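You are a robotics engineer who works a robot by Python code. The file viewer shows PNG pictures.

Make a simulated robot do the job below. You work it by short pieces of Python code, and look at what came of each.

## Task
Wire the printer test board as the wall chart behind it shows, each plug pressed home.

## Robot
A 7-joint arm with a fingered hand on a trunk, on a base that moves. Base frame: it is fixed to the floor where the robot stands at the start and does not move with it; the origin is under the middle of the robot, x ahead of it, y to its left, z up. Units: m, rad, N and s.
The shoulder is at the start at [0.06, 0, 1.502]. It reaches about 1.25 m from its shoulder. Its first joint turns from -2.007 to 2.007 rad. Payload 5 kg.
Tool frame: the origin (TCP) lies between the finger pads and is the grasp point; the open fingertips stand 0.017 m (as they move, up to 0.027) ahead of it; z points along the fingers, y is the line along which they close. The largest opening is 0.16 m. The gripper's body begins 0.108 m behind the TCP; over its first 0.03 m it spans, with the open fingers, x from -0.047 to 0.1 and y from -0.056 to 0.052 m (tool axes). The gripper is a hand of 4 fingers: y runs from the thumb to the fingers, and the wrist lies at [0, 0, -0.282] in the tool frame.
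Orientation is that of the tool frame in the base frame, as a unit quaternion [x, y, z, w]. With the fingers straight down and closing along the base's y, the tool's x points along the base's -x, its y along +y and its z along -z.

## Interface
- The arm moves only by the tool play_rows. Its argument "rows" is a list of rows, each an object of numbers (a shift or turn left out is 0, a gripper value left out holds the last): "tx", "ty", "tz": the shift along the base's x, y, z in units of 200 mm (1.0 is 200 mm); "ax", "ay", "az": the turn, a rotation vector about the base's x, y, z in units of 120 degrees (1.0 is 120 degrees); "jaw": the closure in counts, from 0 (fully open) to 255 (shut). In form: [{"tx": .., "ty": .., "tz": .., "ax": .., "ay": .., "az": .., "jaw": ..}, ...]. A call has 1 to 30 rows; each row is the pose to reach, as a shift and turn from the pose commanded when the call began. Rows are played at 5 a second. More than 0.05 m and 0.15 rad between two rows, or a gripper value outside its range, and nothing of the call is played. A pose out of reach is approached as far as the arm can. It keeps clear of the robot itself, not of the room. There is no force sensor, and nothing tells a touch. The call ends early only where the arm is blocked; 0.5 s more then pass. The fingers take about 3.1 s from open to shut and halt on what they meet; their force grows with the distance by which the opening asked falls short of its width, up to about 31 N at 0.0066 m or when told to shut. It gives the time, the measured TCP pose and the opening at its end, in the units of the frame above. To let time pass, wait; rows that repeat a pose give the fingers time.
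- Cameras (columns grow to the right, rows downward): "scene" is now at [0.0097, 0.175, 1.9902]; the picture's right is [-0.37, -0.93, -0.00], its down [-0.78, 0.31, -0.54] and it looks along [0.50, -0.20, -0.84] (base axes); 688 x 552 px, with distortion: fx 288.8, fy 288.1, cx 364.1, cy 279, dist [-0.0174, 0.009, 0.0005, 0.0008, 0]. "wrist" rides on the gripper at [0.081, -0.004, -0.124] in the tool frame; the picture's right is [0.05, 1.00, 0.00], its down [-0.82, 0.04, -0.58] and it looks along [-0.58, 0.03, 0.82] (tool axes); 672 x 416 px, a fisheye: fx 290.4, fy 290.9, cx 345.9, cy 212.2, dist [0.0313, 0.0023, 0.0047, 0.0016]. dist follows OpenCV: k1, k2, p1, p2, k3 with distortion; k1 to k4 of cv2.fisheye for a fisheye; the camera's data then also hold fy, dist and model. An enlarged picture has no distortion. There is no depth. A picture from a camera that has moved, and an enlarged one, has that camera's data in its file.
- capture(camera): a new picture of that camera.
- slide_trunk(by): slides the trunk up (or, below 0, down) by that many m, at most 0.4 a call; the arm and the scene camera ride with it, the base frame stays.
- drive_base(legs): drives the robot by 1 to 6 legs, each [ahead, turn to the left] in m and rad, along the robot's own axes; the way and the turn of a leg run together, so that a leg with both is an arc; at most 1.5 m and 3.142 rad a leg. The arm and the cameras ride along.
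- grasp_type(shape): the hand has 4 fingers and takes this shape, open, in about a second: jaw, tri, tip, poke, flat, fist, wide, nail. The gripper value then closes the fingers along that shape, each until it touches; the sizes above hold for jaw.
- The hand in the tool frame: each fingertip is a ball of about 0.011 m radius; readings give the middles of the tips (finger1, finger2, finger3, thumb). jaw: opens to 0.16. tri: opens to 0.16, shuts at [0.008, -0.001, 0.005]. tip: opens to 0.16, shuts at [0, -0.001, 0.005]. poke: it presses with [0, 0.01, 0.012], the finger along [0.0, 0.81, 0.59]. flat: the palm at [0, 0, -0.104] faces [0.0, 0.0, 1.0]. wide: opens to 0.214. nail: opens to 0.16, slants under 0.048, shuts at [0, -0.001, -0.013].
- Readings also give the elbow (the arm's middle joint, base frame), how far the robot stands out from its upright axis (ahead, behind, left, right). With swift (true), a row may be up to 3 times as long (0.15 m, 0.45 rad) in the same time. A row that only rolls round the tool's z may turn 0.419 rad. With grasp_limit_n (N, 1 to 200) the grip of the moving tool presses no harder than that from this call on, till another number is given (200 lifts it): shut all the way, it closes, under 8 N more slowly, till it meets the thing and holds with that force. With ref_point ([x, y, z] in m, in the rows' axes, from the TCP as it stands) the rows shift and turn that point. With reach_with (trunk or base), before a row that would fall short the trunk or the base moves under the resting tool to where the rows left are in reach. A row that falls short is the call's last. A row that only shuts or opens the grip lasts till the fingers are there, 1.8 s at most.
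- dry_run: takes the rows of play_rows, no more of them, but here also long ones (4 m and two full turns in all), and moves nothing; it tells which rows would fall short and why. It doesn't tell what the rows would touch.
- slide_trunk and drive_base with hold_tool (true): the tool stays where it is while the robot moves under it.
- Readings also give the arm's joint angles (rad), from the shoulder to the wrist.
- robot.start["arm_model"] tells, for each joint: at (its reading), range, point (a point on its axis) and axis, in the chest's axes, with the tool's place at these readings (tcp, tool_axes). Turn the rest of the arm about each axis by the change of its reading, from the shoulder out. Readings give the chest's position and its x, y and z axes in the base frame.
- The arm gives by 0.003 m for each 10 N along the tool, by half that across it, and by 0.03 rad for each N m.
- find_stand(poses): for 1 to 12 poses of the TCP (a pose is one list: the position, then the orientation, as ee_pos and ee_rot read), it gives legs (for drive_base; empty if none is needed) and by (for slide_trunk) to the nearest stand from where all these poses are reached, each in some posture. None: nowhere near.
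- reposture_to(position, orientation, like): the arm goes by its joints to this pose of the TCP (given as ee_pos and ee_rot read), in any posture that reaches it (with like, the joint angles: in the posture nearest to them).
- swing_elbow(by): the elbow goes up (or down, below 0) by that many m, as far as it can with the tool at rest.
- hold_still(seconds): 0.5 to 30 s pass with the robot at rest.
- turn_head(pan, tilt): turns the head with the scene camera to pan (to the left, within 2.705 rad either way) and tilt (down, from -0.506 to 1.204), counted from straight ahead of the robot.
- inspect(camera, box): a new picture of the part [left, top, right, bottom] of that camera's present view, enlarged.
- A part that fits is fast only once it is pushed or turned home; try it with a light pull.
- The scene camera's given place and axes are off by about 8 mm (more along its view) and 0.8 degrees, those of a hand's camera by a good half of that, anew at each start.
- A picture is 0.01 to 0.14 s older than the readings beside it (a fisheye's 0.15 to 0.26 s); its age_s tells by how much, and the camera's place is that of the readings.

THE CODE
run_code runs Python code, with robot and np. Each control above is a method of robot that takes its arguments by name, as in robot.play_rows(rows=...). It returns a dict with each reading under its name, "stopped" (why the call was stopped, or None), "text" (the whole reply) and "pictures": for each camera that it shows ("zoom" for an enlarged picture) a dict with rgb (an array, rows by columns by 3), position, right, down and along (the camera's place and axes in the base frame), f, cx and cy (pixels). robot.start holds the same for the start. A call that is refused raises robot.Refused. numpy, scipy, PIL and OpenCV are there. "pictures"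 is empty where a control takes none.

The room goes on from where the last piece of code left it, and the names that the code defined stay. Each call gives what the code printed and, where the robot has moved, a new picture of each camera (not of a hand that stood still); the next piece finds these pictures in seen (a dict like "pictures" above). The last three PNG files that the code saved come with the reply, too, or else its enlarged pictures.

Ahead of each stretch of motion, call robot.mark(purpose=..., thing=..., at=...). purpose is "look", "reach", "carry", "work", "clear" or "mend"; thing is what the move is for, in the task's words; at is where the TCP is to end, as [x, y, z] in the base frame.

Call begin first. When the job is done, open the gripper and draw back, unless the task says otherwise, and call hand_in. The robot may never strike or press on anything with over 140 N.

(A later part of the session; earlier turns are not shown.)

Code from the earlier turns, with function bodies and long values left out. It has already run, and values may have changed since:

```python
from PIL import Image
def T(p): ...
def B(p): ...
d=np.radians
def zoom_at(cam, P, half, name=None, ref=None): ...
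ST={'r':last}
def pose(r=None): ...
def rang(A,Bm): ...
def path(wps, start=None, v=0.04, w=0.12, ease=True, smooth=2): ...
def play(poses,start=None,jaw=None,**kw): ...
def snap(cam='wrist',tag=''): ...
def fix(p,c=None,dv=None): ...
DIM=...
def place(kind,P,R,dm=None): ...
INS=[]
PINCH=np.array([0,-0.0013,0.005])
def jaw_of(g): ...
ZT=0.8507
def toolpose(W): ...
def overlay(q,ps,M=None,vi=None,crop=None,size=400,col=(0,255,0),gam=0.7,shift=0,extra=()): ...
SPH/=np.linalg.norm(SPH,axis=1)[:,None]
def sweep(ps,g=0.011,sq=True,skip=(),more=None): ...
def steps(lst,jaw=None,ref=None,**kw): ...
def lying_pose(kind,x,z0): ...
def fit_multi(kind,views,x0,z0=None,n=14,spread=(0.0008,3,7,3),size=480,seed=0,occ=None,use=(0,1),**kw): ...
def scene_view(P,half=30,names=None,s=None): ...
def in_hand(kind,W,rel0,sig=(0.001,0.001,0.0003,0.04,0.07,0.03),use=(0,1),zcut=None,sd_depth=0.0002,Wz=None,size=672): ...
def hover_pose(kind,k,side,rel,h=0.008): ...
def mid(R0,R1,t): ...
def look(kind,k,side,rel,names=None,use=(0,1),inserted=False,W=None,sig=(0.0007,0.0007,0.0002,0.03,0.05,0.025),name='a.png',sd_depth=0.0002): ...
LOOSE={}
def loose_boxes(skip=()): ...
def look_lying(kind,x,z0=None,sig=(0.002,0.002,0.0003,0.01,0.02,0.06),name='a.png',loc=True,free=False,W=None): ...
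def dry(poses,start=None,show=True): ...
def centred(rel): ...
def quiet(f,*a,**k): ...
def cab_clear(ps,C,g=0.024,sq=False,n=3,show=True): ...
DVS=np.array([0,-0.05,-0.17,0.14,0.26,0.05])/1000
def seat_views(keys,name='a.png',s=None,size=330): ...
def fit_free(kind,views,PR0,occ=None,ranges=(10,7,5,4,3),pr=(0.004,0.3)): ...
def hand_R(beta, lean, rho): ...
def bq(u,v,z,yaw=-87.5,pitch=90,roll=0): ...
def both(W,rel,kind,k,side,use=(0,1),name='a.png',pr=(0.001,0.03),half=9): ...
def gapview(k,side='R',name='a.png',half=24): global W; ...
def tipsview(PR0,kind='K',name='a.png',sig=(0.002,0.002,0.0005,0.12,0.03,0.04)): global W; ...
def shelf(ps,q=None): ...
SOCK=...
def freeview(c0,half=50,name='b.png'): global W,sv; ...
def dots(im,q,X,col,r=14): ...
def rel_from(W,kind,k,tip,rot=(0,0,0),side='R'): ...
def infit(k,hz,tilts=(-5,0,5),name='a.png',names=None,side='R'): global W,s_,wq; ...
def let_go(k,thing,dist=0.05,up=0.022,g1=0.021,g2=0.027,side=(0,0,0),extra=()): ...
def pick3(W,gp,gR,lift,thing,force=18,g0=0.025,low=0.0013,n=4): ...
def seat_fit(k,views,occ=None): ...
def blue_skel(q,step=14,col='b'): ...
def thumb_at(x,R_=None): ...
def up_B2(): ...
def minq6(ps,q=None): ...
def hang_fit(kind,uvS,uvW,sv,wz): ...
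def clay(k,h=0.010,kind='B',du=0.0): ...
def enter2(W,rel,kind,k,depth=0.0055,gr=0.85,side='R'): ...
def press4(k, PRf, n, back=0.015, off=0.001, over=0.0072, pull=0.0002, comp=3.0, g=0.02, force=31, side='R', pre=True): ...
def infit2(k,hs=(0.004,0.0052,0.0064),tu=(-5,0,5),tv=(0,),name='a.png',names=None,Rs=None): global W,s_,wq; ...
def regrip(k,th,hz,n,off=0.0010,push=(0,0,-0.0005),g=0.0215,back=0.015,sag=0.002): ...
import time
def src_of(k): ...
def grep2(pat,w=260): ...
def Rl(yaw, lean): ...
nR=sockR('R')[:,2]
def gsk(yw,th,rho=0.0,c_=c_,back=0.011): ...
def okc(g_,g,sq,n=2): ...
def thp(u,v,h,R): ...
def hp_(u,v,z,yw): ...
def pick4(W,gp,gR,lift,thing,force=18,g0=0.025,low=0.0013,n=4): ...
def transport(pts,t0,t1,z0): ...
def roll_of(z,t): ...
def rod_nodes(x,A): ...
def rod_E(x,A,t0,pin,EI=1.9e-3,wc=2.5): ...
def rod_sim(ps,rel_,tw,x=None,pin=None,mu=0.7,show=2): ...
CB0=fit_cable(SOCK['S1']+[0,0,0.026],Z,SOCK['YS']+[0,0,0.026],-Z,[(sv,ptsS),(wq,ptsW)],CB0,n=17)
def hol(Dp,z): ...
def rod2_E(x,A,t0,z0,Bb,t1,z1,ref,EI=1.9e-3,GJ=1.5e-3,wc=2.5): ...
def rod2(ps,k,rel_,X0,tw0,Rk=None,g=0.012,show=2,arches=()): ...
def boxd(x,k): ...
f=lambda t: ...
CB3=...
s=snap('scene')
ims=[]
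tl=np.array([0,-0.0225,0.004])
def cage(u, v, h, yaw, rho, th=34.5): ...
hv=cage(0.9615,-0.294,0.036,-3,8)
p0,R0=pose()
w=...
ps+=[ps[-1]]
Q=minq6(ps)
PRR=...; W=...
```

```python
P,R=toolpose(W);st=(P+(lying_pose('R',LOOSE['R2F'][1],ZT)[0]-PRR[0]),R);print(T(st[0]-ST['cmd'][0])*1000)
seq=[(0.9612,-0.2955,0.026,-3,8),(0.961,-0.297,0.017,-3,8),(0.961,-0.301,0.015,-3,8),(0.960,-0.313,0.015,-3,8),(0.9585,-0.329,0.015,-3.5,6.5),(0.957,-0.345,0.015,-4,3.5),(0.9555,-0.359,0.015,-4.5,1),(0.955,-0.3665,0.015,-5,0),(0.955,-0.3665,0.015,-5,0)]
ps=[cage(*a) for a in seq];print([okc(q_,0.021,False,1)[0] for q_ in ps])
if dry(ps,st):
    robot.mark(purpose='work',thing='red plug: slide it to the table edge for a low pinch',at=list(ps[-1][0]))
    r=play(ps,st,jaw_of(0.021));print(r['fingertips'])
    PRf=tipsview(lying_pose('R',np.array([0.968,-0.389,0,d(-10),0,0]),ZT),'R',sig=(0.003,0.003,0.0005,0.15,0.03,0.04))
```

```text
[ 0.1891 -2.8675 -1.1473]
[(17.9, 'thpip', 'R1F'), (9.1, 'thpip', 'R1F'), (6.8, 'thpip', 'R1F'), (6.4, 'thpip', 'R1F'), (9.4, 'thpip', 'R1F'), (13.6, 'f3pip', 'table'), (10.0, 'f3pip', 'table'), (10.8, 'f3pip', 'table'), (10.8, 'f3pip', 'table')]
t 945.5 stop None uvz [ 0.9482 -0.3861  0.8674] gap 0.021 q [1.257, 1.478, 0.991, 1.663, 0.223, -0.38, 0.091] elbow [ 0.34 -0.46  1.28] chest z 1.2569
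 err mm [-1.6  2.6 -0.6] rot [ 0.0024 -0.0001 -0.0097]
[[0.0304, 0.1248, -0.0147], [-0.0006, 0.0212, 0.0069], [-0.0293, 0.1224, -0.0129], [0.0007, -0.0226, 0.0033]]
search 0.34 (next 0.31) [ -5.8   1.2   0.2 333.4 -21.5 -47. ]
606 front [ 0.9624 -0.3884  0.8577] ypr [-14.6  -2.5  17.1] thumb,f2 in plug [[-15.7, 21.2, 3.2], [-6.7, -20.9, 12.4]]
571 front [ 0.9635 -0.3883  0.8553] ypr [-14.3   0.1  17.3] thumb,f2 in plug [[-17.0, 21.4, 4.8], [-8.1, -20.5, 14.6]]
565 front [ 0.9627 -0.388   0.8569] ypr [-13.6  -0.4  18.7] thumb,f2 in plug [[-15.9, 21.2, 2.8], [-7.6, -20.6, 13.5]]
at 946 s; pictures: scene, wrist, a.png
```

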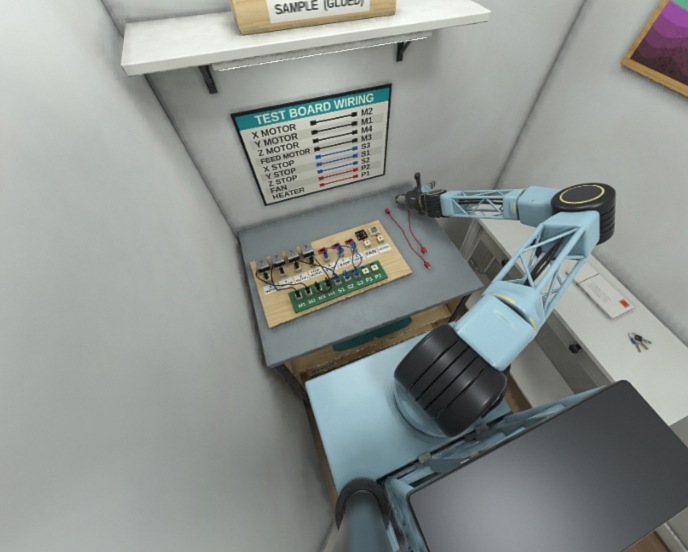

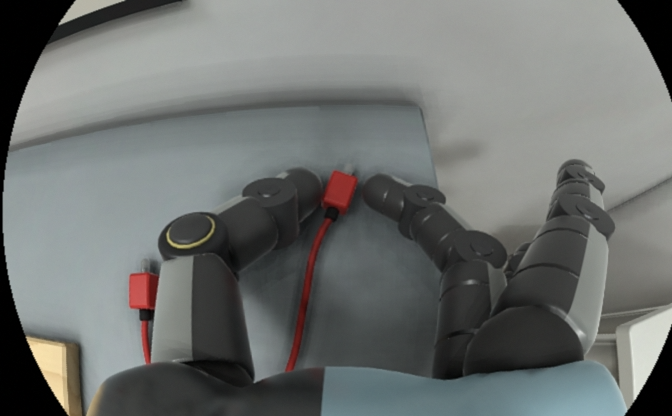

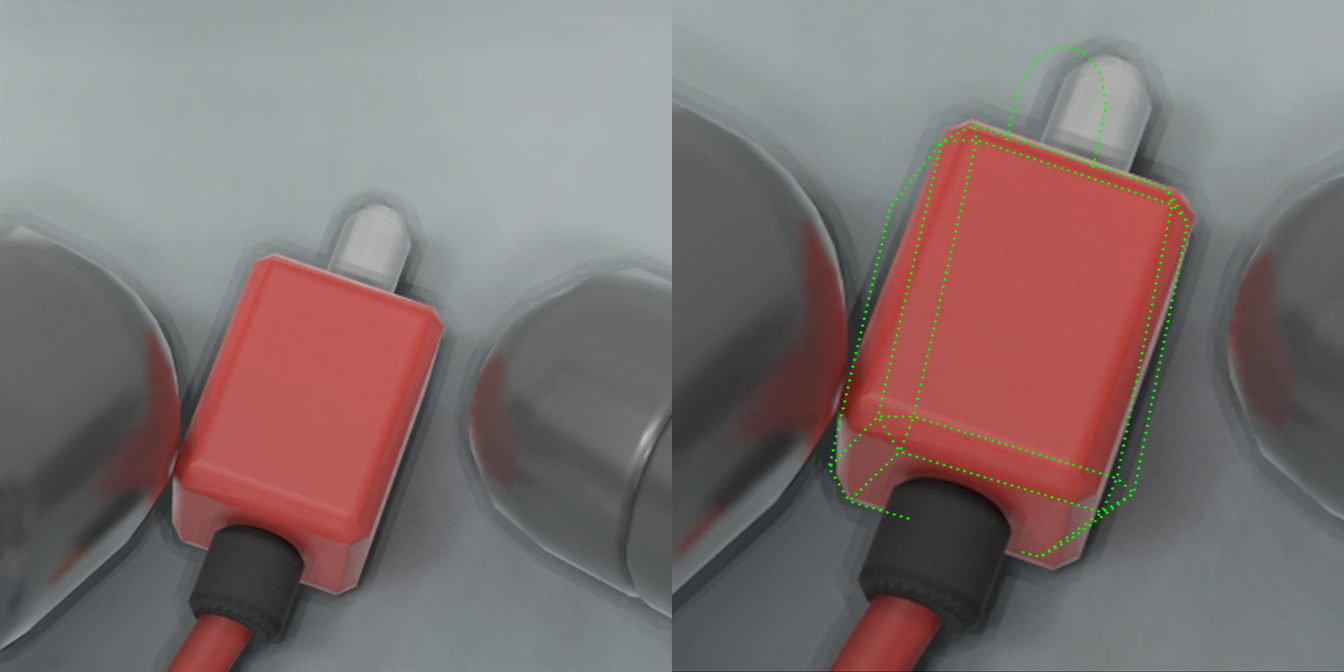

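```python
P,R=toolpose(W);ft=np.array(W['rd']['fingertips']);occ=[P+R@ft[3]+SPH*0.0145,P+R@ft[1]+SPH*0.0125]
wq=fix(zoom_at('wrist',B([0.955,-0.386,ZT+0.007]),44,None,W))
xR,PRR,im=fit_multi('R',[wq],[0.9615,-0.3895,0,d(-22),0,0],ZT,n=10,spread=(0.001,3,2,2),size=500,occ=occ)
PRf=fit_free('R',[wq],PRR,occ=occ,ranges=(5,4,3,3),pr=(0.01,0.2));rz=(R.T@(PRf[0]-P),R.T@PRf[1]);print('thumb,f2 in plug',np.round((ft[[3,1]]-rz[0])@rz[1]*1000,1).tolist())
Image.fromarray(np.hstack([im,overlay(wq,place('R',*PRf),size=500)])).save('a.png')
c_=T(PRR[0]-PRR[1][:,0]*0.0115)[:2];print(c_)
for yw in (-6,-10,-14):
    g_=gsk(yw,34.5,0,c_+[0,-0.002],0.0115);print(yw,okc(g_,0.022,False,1),okc(g_,0.012,True,1))
```

```text
scores [(955, [-22.0, -2.0, 4.0]), (955, [-22.0, -2.0, 4.0]), (931, [-22.0, -2.0, 4.0]), (904, [-21.0, 2.0, 4.0])]
front [ 0.9614 -0.3899  0.8588] yaw,pitch,roll [-21.8  -1.7   3.8] lift 0.06
front [ 0.9607 -0.3898  0.8601] axis [ 0.93 -0.37  0.01] y [0.37 0.93 0.07] z [-0.04 -0.06  1.  ] sd [0.05 0.02 0.11] rms 0.53 low 0.8524
thumb,f2 in plug [[-17.3, 19.4, 5.0], [-2.8, -22.1, 4.6]]
[ 0.9507 -0.3857]
-6 [(8.2, 'f3pip', 'table')] [(9.3, 'f3pip', 'table')]
-10 [(6.3, 'f3pip', 'table')] [(7.0, 'f3pip', 'table')]
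-14 [(5.8, 'f3pip', 'table')] [(4.6, 'f3m', 'table')]
at 946 s; pictures: a.png
```

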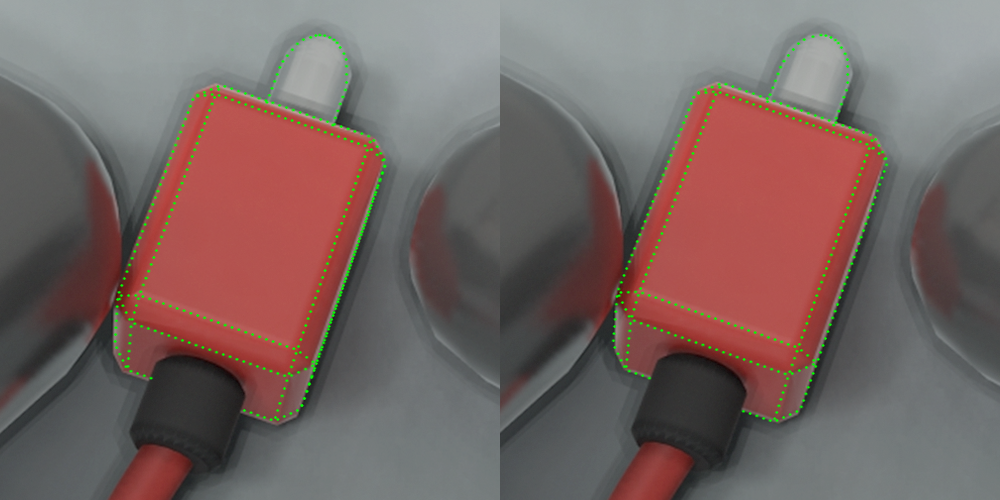

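```python
ax=np.array([np.cos(d(-15)),np.sin(d(-15)),0]);rr=np.array([0,0,d(-8)])+ax*d(0.8);sh=-ax*0.0018+[0,-0.0005,-0.0018]
L=[(*(sh*[0.7,0.7,0.2]),*(rr*0.7),jaw_of(0.021)),(*sh,*rr,jaw_of(0.021))]+[(*sh,*rr,255)]*4+[(*(sh+[0,0,0.006]),*rr,255),(*(sh+[-0.003,0.001,0.02]),*rr,255),(*(sh+[-0.010,0.002,0.034]),*rr,255),(*(sh+[-0.010,0.002,0.034]),*rr,255)]
robot.mark(purpose='reach',thing='red lead, plug for P1',at=list(P+B(sh)))
r=steps(L,ref=R@PINCH,grasp_limit_n=18);print(r['fingertips'])
gp,gR=gsk(-14,34.5,0,c_,0.012);f_=c_+0.012*np.array([np.cos(d(-15)),np.sin(d(-15))]);PRa=lying_pose('R',np.array([f_[0],f_[1],0,d(-15),0,0]),ZT);rel=(gR.T@(PRa[0]-gp),gR.T@PRa[1])
W=snap();rel2,im=in_hand('R',W,centred(rel),sd_depth=0.002);Image.fromarray(im).save('a.png')
```

```text
t 948.8 stop None uvz [ 0.9354 -0.383   0.8997] gap 0.0102 q [1.267, 1.429, 1.026, 1.765, 0.304, -0.555, 0.14] elbow [ 0.34 -0.46  1.3 ] chest z 1.2526
[[0.0301, 0.0942, 0.0043], [0.0004, 0.0149, 0.0077], [-0.0305, 0.1067, 0.0], [-0.0003, -0.0178, 0.0045]]
search 0.69 (next -) [  0.3   0.9   0.3  10.   -1.1 -22.9]
d [-0.36  0.08  0.66  0.83  0.51 -0.6 ] depth 0.75 rms 0.36 n 124
 theta 34.5 rho 0.6 skew -2.3  pinch in plug mm [-12.8   0.    6.2] tip in tool [ 8.59 -0.37 28.34]
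at 949 s; pictures: scene, wrist, a.png
```

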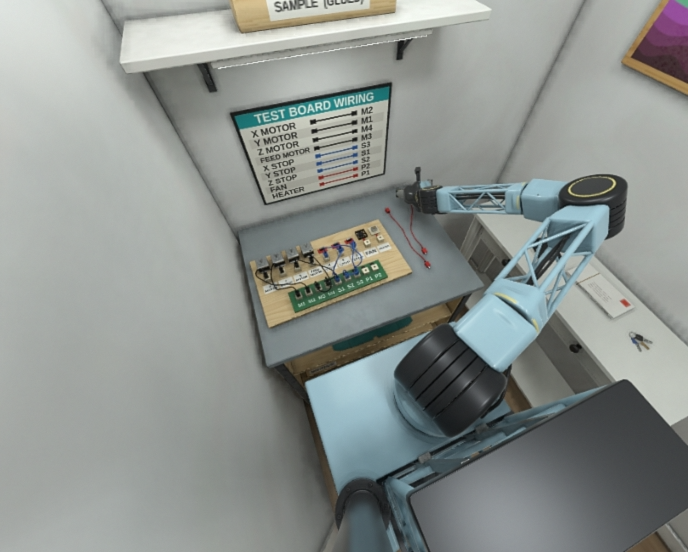

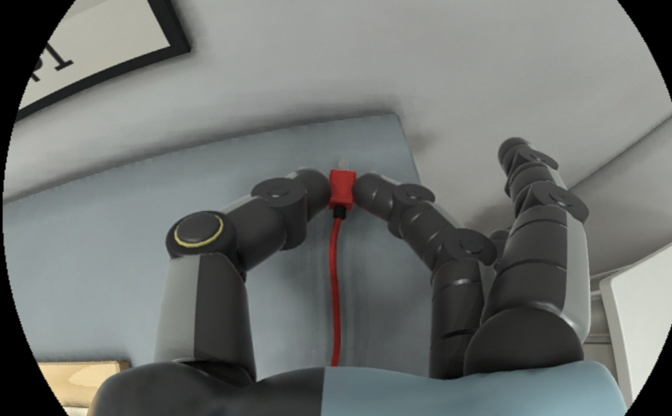

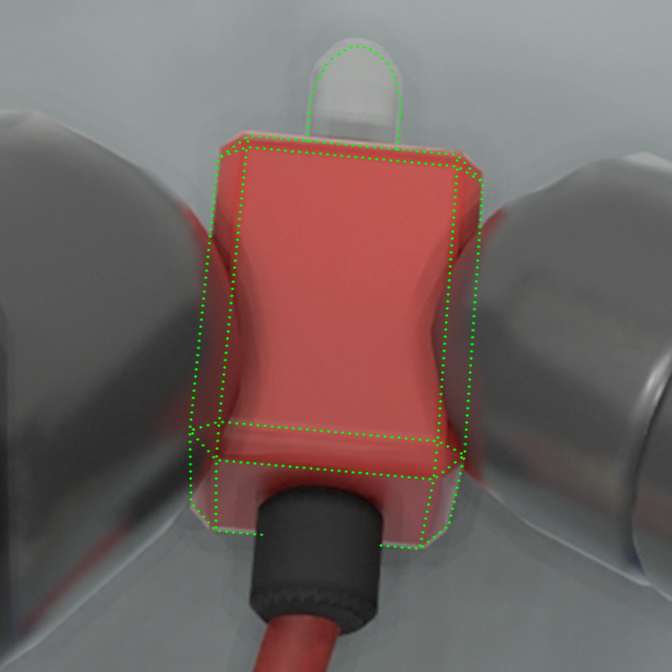

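```python
rel=rel2;dvk=SOCK['P1'][1]-SOCK['S1'][1]
w=[bq(0.885,-0.39,0.965,-26,20),bq(0.79,-0.39,1.06,-44,44),bq(0.69,-0.378,1.148,-57,55),bq(0.60,-0.33,1.172,-66,57),bq(0.525,-0.24,1.155,-73,56),bq(0.503,-0.044+dvk,1.135,-75,55)]
ps=path(w,v=0.034);Q=minq6(ps);print(len(ps),Q[:,5].max(),np.round(Q[-1],2));shelf(ps)
if Q[:,5].max()<-0.35 and dry(ps):
    del LOOSE['R2F'],LOOSE['R2N']
    robot.mark(purpose='carry',thing='red lead to P1, laying its free plug on the front strip',at=list(hover_pose('R','P1','R',rel,0.0)[0]))
    r=play(ps,None,255);print(r['fingertips'])
    time.sleep(2.5);freeview([0.53,-0.12,0.95],50)
    rel2,im=in_hand('R',W,centred(rel),sd_depth=0.002);Image.fromarray(im).save('a.png')
```

```text
23 -0.4829754661088238 [ 1.93  0.39  1.7   2.43  2.6  -0.81 -0.13  0.  ]
  shelf (with 5 cm for brackets) 0.041  left wall 0.448
t 953.8 stop None uvz [ 0.5033 -0.1485  1.1549] gap 0.0106 q [1.85, 0.614, 1.744, 2.429, 2.375, -0.956, 0.126] elbow [ 0.11 -0.28  1.67] chest z 1.2529
 err mm [2.3 1.6 0.9] rot [-0.0013 -0.0009  0.0055]
[[0.0298, 0.0931, 0.0052], [-0.0002, 0.0132, 0.0051], [-0.0305, 0.1067, 0.0], [-0.0003, -0.0178, 0.0045]]
cam  dv [0. 0. 0. 0. 0. 0.] sd [1. 1. 1.]
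search 0.75 (next -) [  0.3   0.5   0.3   2.2 -39.7  -8.9]
d [ -0.27   0.19   0.41  -5.34 -10.85  12.09] depth 0.49 rms 0.43 n 113
 theta 37.4 rho 0.3 skew -2.2  pinch in plug mm [-13.3  -0.4   6.8] tip in tool [ 9.61 -0.76 28.67]
at 958 s; pictures: scene, wrist, b.png, a.png
```

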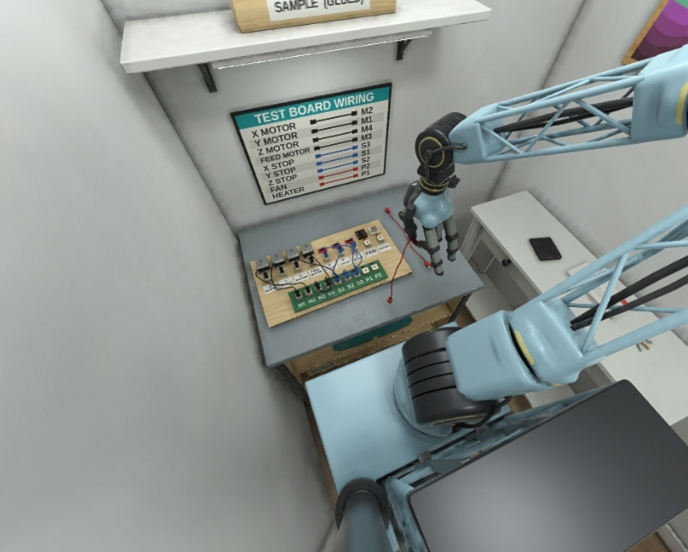

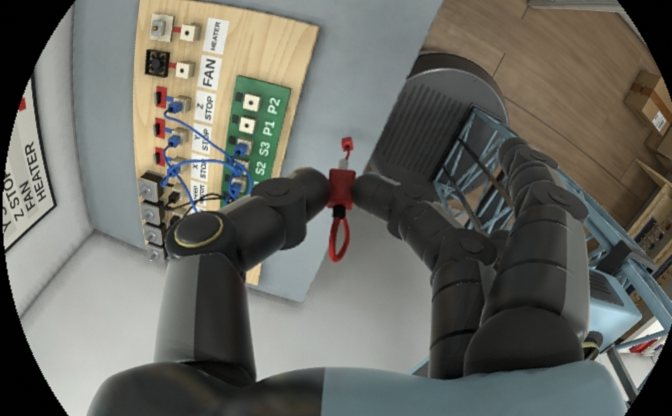

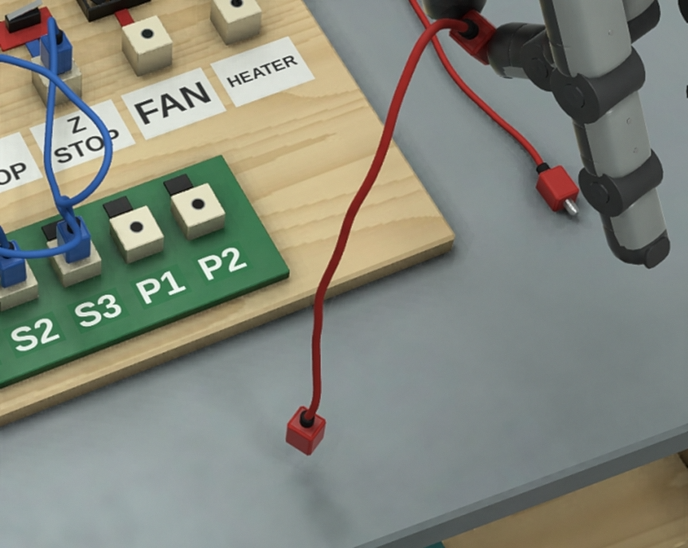

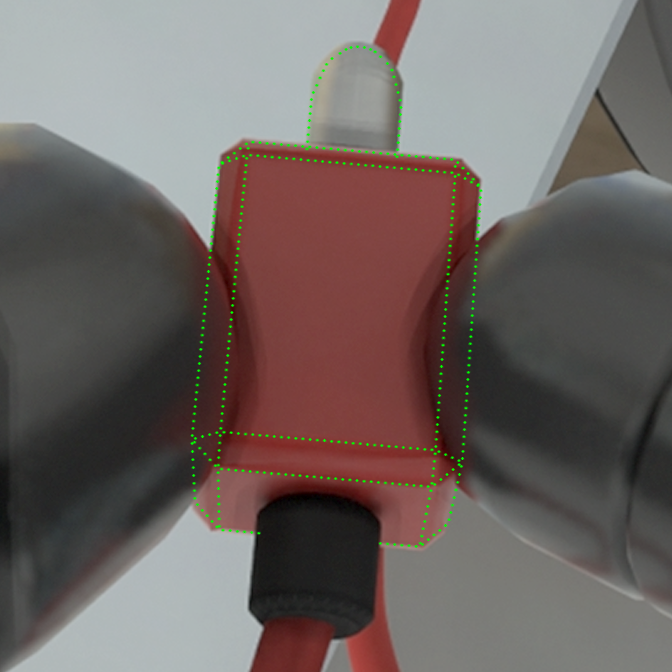

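```python
rel=rel2
ps=path(clay('P1',kind='R'),v=0.022,w=0.11);Q=minq6(ps);print(np.round(Q[::3],2));sweep(ps,0.014,True,more=loose_boxes());cab_clear(ps,CB3,0.014,True,2);print(len(ps),dry(ps))
o1,x_,pin_=rod_sim([pose()]+ps[:2],rel,0,show=1)
out,x_,pin_=rod_sim(ps[2:],rel,0,x=x_,pin=o1[-1][1][-1,:2]+[0,0.002],show=4);print(np.round(out[-1][1][::2],3))
sv=quiet(scene_view,B([0.48,-0.08,0.90]),20);Image.fromarray(sv['rgb']).save('b.png');print(robot.capture(camera='scene')['text'][:200])
```

```text
[[ 1.83  0.63  1.71  2.43  2.38 -0.95  0.12  0.  ]
 [ 1.66  0.64  1.53  2.48  2.34 -0.81  0.26  0.  ]
 [ 1.47  0.73  1.32  2.47  2.27 -0.7   0.37  0.  ]
 [ 1.39  0.94  1.2   2.34  2.29 -0.7   0.33  0.  ]
 [ 1.38  1.18  1.17  2.17  2.36 -0.76  0.19  0.  ]
 [ 1.35  1.28  1.13  2.12  2.36 -0.74  0.15  0.  ]]
  min clearance [((21.3, 'f2tip', 'P1'), 15), ((26.8, 'f2tip', 'P1'), 14), ((39.8, 'f2tip', 'P1'), 13)]
  cable [(np.float64(30.5), 10, 'thtip', [0.618, -0.034, 0.98]), (np.float64(31.3), 11, 'thtip', [0.618, -0.034, 0.98])]
16 True
0 held [ 0.506 -0.151  1.135] tip [ 0.484 -0.072  0.882] heading 106 pitch 90 roll -31
1 held [ 0.504 -0.147  1.127] tip [ 0.483 -0.068  0.874] heading 105 pitch 90 roll -19
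2 held [ 0.502 -0.136  1.108] tip [ 0.483 -0.058  0.857] heading 104 pitch 90 roll -2
0 held [ 0.502 -0.125  1.09 ] tip [ 0.483 -0.056  0.853] heading -83 pitch 79 roll 147
4 held [ 0.521 -0.086  1.019] tip [ 0.483 -0.056  0.853] heading -103 pitch 28 roll 156
8 held [ 0.585 -0.074  0.966] tip [ 0.482 -0.056  0.856] heading -125 pitch 5 roll 116
12 held [ 0.631 -0.059  0.912] tip [ 0.482 -0.056  0.857] heading -122 pitch 1 roll 68
13 held [ 0.631 -0.055  0.906] tip [ 0.482 -0.056  0.857] heading -120 pitch 1 roll 66
[[ 0.631 -0.055  0.932]
 [ 0.627 -0.043  0.96 ]
 [ 0.617 -0.016  0.972]
 [ 0.603  0.011  0.965]
 [ 0.588  0.03   0.946]
 [ 0.572  0.039  0.921]
 [ 0.554  0.037  0.895]
 [ 0.535  0.023  0.874]
 [ 0.517  0.001  0.861]
 [ 0.5   -0.025  0.858]]
taken
at 958 s; pictures: scene, wrist, b.png
```

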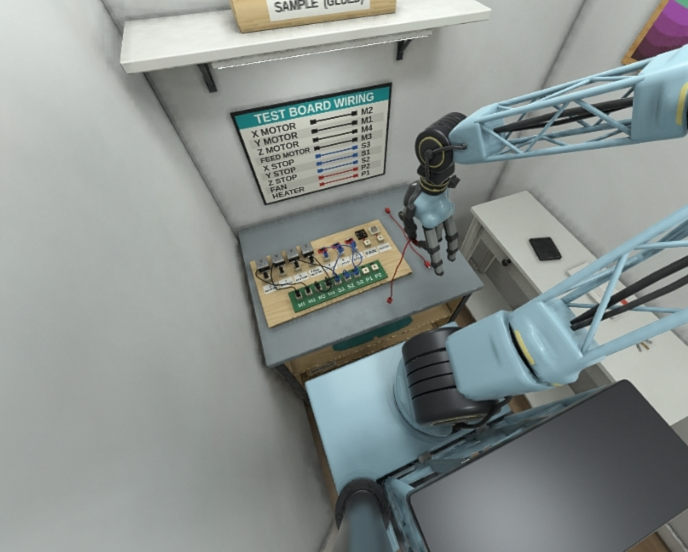

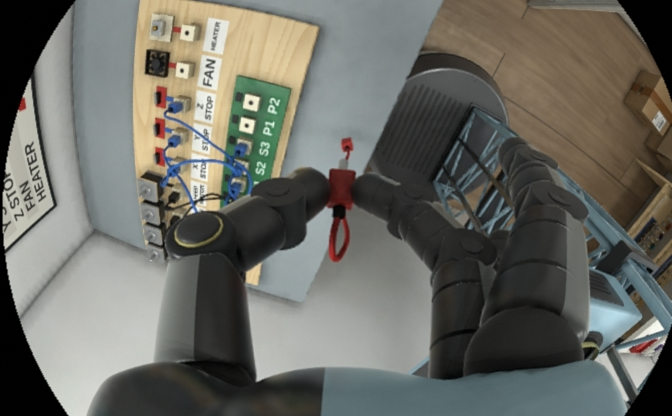

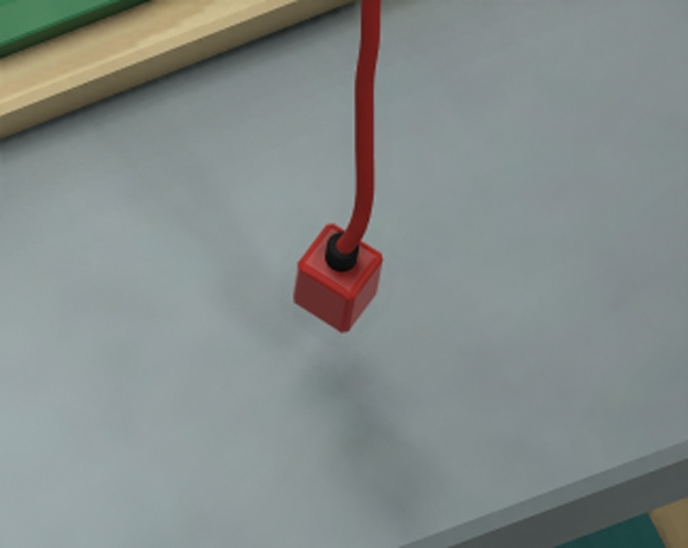

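```python
r=play(ps+[ps[-1]],None,255);print(r['fingertips'])
sv=quiet(scene_view,B([0.56,-0.03,0.90]),45);Image.fromarray(sv['rgb']).save('b.png')
W,rel=look('R','P1','R',rel);rel_b=both(W,rel,'R','P1','R',name='c.png',pr=(0.002,0.05))
```

```text
t 962.0 stop None uvz [ 0.6291 -0.0665  0.9229] gap 0.0099 q [1.349, 1.283, 1.122, 2.124, 2.356, -0.737, 0.152] elbow [ 0.3  -0.46  1.38] chest z 1.2529
 err mm [-0.3 -1.5 -0.7] rot [-0.0009  0.003  -0.0005]
[[0.0302, 0.0943, 0.0046], [-0.0002, 0.0132, 0.0051], [-0.0305, 0.1067, 0.0], [-0.0004, -0.0197, 0.0043]]
search 0.76 (next -) [ 0.3 -0.1  0.1  5.  58.4  9.1]
d [ 0.1   0.09  0.01 -1.19 12.94  5.38] depth -0.04 rms 0.51 n 140
 theta 33.3 rho 0.7 skew -1.3  pinch in plug mm [-13.7  -0.4   6.7] tip in tool [ 8.19 -1.22 29.54]
cam  P2:25/0.08 FAN:23/0.07 P1:11/0.19 dv [ 0.28 -0.86  0.45 -0.44  0.72  0.53] sd [0.29 0.26 0.22]
tip - socket mm [-0.32 -0.39  9.43] front [-0.4  -1.04 18.4 ] rot err deg [ 4.15 -0.52 -0.16]
 theta 33.6 rho 0.3 skew -1.5  pinch in plug mm [-13.8  -0.4   7. ] tip in tool [ 8.08 -1.12 29.77]
tip - socket mm [-0.41 -0.16  9.3 ] front [-0.47 -0.77 18.28] rot err deg [ 3.91 -0.36  0.22]
at 962 s; pictures: scene, wrist, b.png, a.png, c.png
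```

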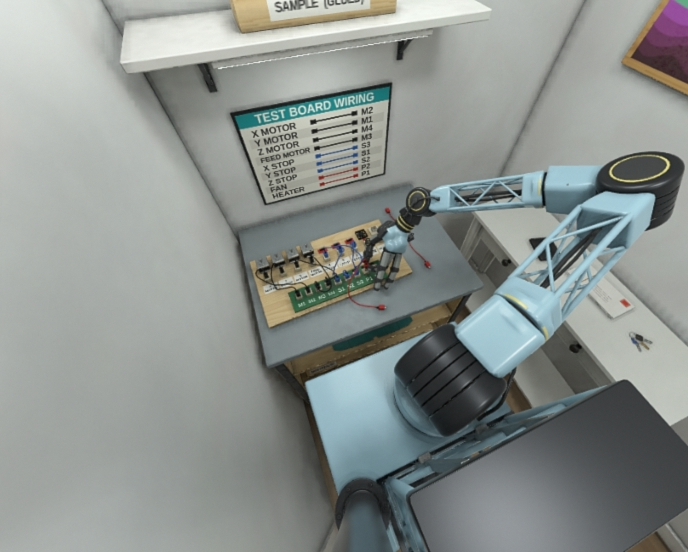

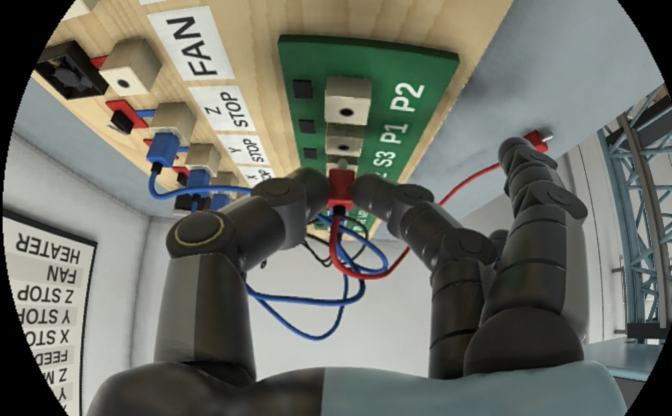

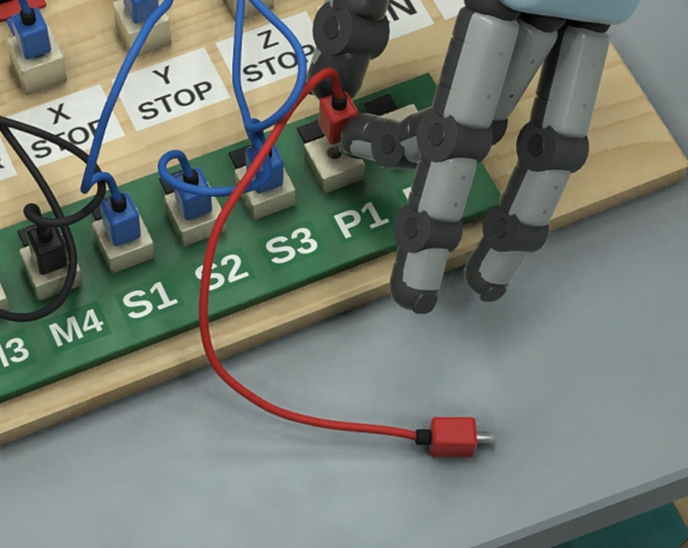

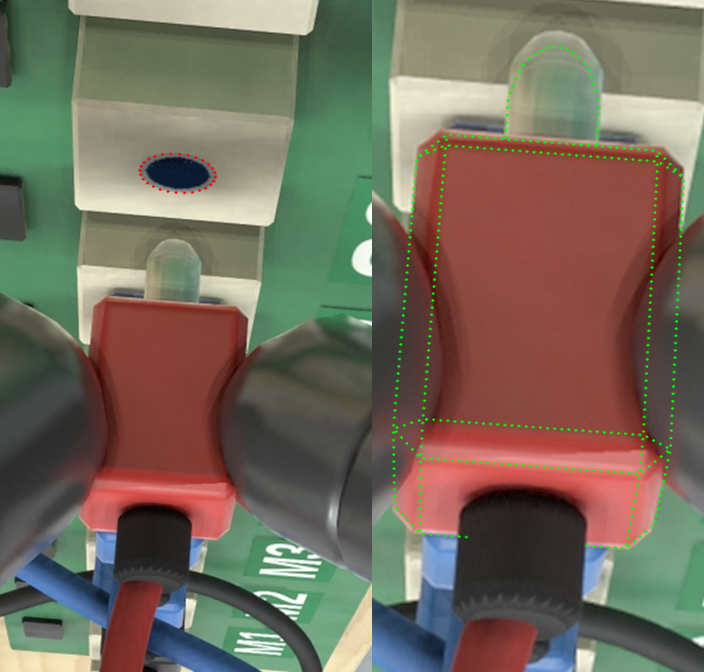

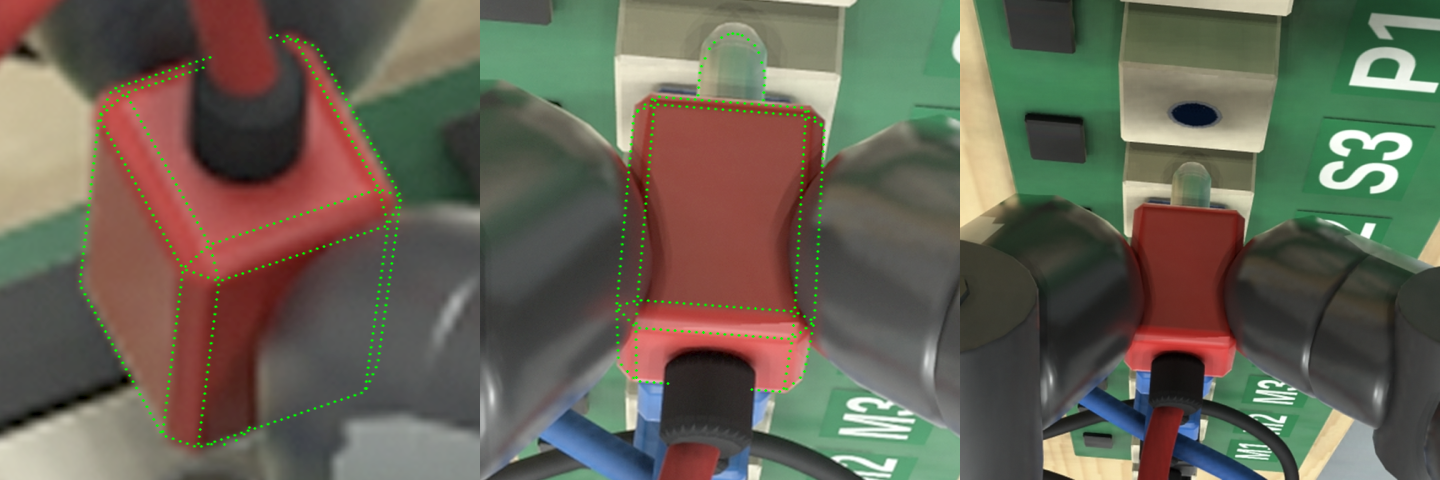

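```python
DIM['R'][3]=0.0098
rel=rel_from(W,'R','P1',(-0.38,-0.15,8.55),(3.9,-0.4,0.1))
robot.mark(purpose='work',thing='red plug into P1',at=list(hover_pose('R','P1','R',rel,-0.0098)[0]))
r=enter2(W,rel,'R','P1',depth=0.0068,gr=0.9);print(r['fingertips'])
PRf=infit2('P1',tu=(-6,-2,2),tv=(0,))
```

```text
theta 33.6 rho 0.4 skew -1.5  pinch in plug mm [-13.8  -0.4   6.9] tip in tool [ 8.09 -1.15 29.71]
tip - socket mm [-0.38 -0.15  8.55] front [-0.45 -0.82 18.33] rot err deg [ 3.9 -0.4  0.1]
t 963.7 stop None uvz [ 0.6297 -0.0651  0.9093] gap 0.0106 q [1.302, 1.246, 1.082, 2.133, 2.313, -0.696, 0.208] elbow [ 0.32 -0.45  1.39] chest z 1.2529
[[0.0302, 0.0943, 0.0046], [-0.0002, 0.0132, 0.0051], [-0.0305, 0.1067, 0.0], [-0.0002, -0.0179, 0.0035]]
cam  P2:28/0.09 FAN:22/0.06 P1:21/0.04 dv [-0.15 -0.33  1.91 -0.52  1.16 -0.16] sd [0.27 0.24 0.19]
[116. 326.   0.] front [-0.1  0.3  5.5] rot [ 4.8 -0.2 -0.2]
[116. 326.   0.] front [-0.1  0.3  5.5] rot [ 4.8 -0.2 -0.2]
[116. 325.   0.] front [-0.1  0.3  5.5] rot [ 4.8 -0.3 -0.3]
pinch [-0.2 -6.6 17.6]
at 964 s; pictures: scene, wrist, a.png
```

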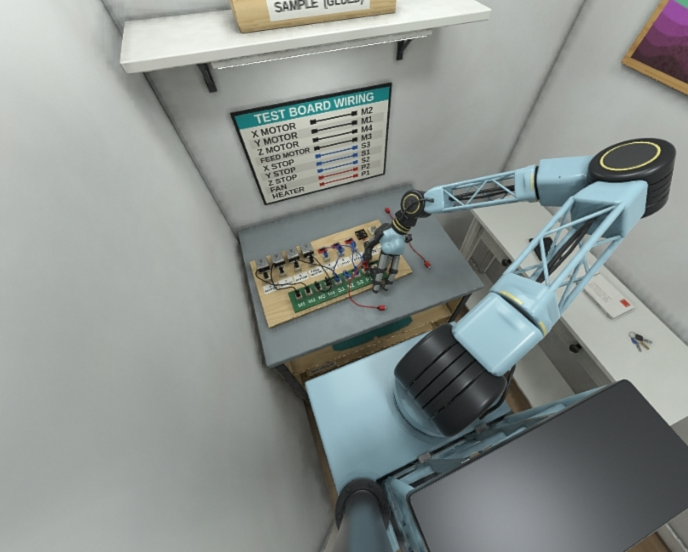

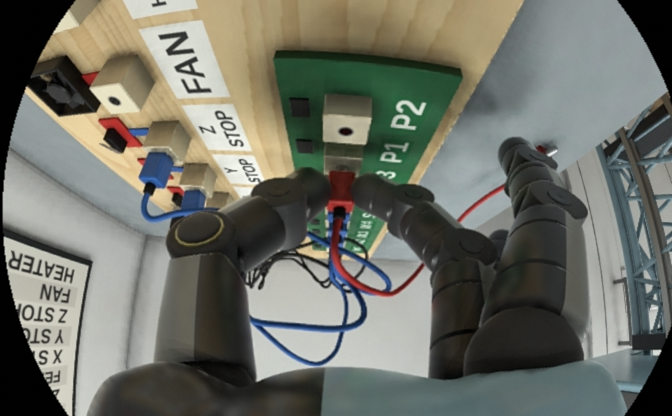

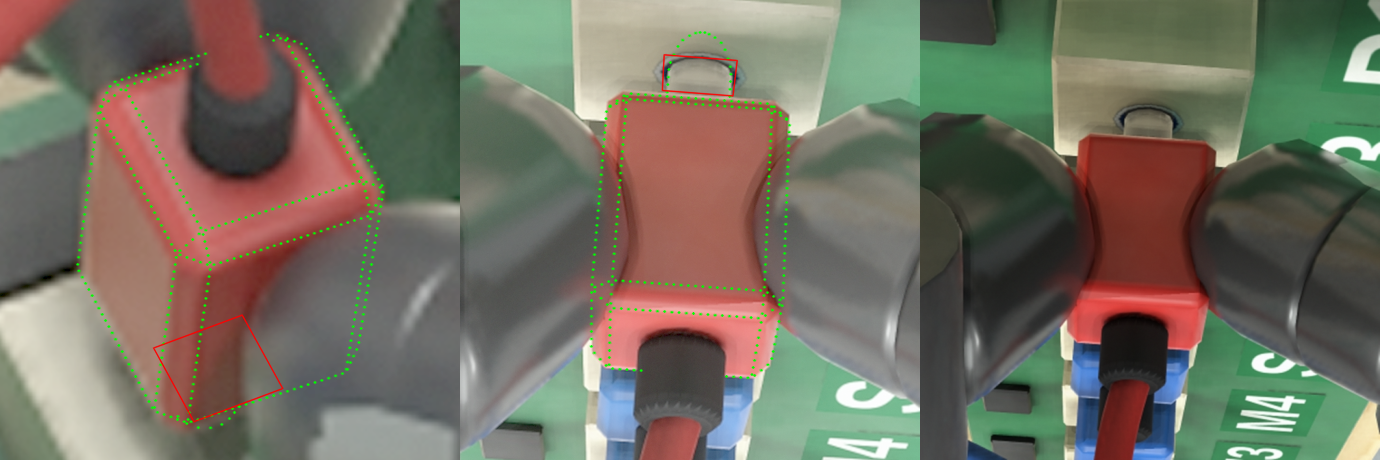

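```python
r=steps([(0.0002,0.0012,-0.0006),(0.0003,0.0019,-0.002),(0.0003,0.002,-0.0032),(0.0003,0.002,-0.0022)],jaw=255);print(r['fingertips'])
PRf=infit2('P1',hs=(0.002,0.0035,0.005),tu=(-4,0,4),tv=(0,))
```

```text
t 964.6 stop None uvz [ 0.6298 -0.0645  0.9071] gap 0.0114 q [1.299, 1.248, 1.079, 2.133, 2.311, -0.693, 0.209] elbow [ 0.32 -0.45  1.39] chest z 1.254
[[0.0302, 0.0943, 0.0046], [-0.0002, 0.0132, 0.0051], [-0.0305, 0.1067, 0.0], [0.0, -0.0169, 0.0033]]
cam  P2:26/0.08 FAN:22/0.08 P1:21/0.03 dv [ 0.25  0.14  0.86 -0.88  0.45  0.76] sd [0.27 0.24 0.19]
[108. 309.   0.] front [-0.3  0.4  4.5] rot [ 3.9 -1.3 -1.3]
[ 98. 304.   0.] front [-0.4  0.4  4.5] rot [ 3.9 -2.2 -3.1]
[ 98. 302.   0.] front [-0.4  0.4  4.5] rot [ 3.9 -2.2 -3. ]
pinch [-0.1 -6.1 16.1]
at 965 s; pictures: scene, wrist, a.png
```

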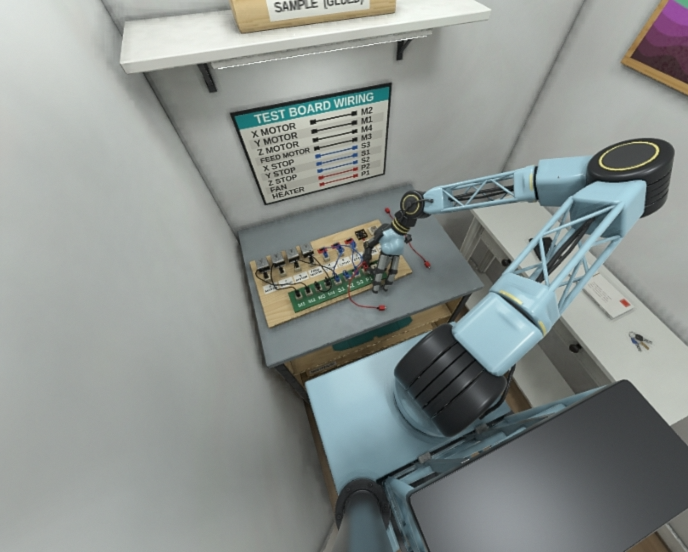

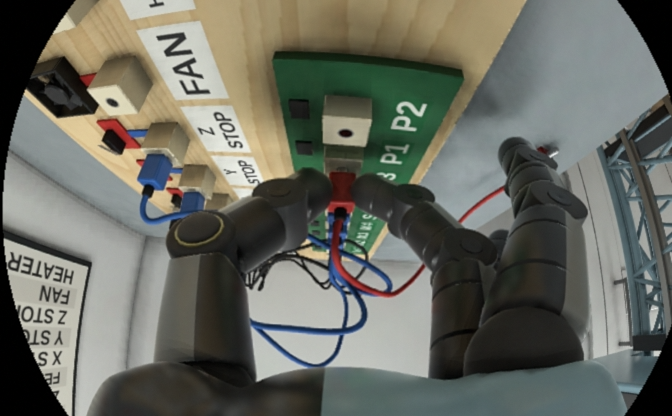

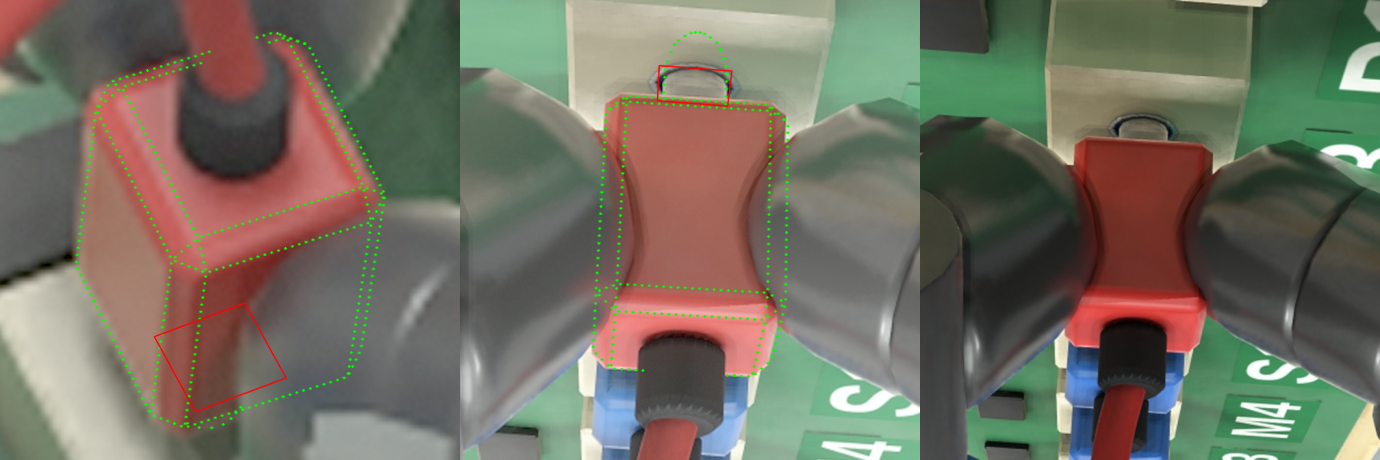

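```python
r=regrip('P1',33,0.0045,nR,push=(0,0,0.0015),g=0.021,sag=0.0032);print(r['fingertips'])
PRf=infit2('P1',hs=(0.0035,0.005),tu=(-10,-5,0,4),tv=(0,-5))
```

```text
t 966.9 stop None uvz [ 0.6297 -0.0564  0.9125] gap 0.0206 q [1.279, 1.227, 1.08, 2.138, 2.32, -0.695, 0.244] elbow [ 0.32 -0.45  1.41] chest z 1.2539
 err mm [ 0.   2.5 -1.8] rot [ 0.007  -0.0006 -0.0026]
[[0.0308, 0.1258, -0.015], [-0.0004, 0.0214, 0.0076], [-0.0298, 0.1229, -0.0122], [0.0004, -0.0227, 0.0046]]
cam  P2:25/0.10 FAN:19/0.06 P1:19/0.02 dv [ 0.38  0.09  1.32 -1.16  0.91  1.25] sd [0.26 0.24 0.19]
[209. 832.   0.] front [-0.2  0.6  4.3] rot [-1.5 -1.3 -0.6]
[210. 826.   0.] front [-0.2  0.6  3.9] rot [-0.8 -1.4 -0.2]
[206. 840. -23.] front [-0.2  1.1  4.2] rot [ 0.9 -1.2 -0.5]
pinch [-0.5  0.7 20.9]
at 967 s; pictures: scene, wrist, a.png
```

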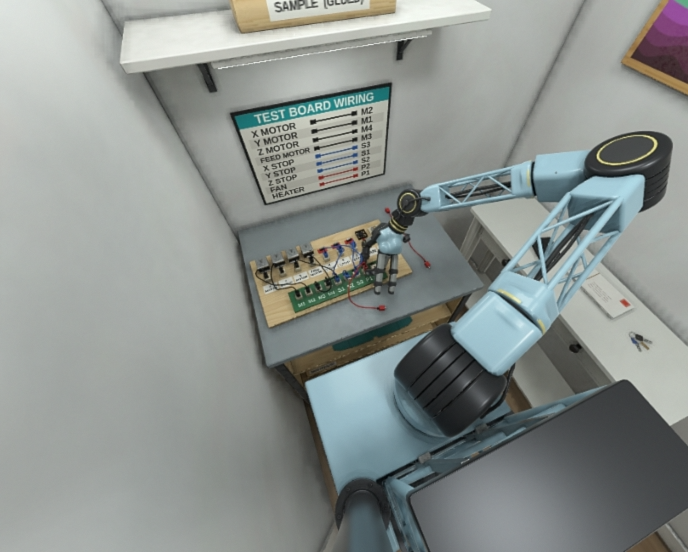

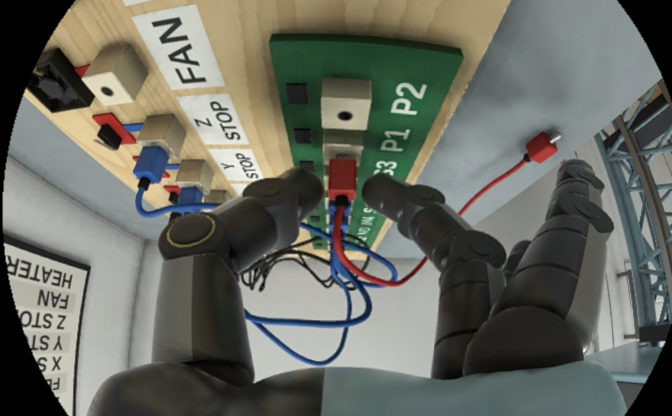

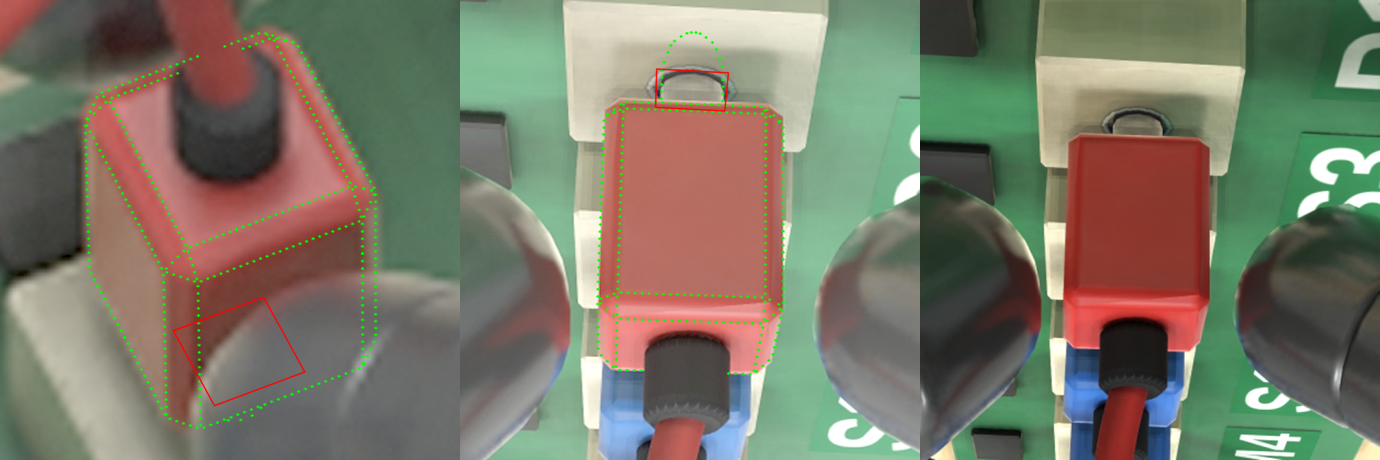

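```python
r=press4('P1',PRf,nR,comp=3.0,over=0.0075,g=0.021,pull=0.0004,off=0.0007);print(r['fingertips'])
INS.append('P1');gapview('P1',half=20);seat_views(['S2','S3','P1'],'b.png')
```

```text
shift [-0.  -0.5 -1.7] rem 4.3 turn [1.4 4.3 0. ] end pinch [ 1.  -0.7 15.4]
t 970.1 stop None uvz [ 0.6328 -0.0581  0.9062] gap 0.0115 q [1.26, 1.265, 1.079, 2.08, 2.372, -0.78, 0.232] elbow [ 0.33 -0.44  1.38] chest z 1.2535
 err mm [ 1.8  0.6 -0.7] rot [-0.0004  0.0011 -0.    ]
[[0.0294, 0.0943, 0.0034], [0.0, 0.0142, 0.0057], [-0.0299, 0.0952, 0.0041], [0.0003, -0.0168, 0.0033]]
cam  P2:25/0.08 FAN:25/0.08 dv [ 0.65 -1.17  1.33 -0.22  0.88  0.67] sd [0.26 0.25 0.22]
now pinch [ 0.7 -0.1 14.4] [(-1.4, 'thtip', 'plugP1'), (-0.6, 'f2tip', 'plugP1'), (2.0, 'thtip', 'bootP1'), (2.8, 'f2tip', 'bootP1')]
at 970 s; pictures: scene, wrist, a.png, b.png
```

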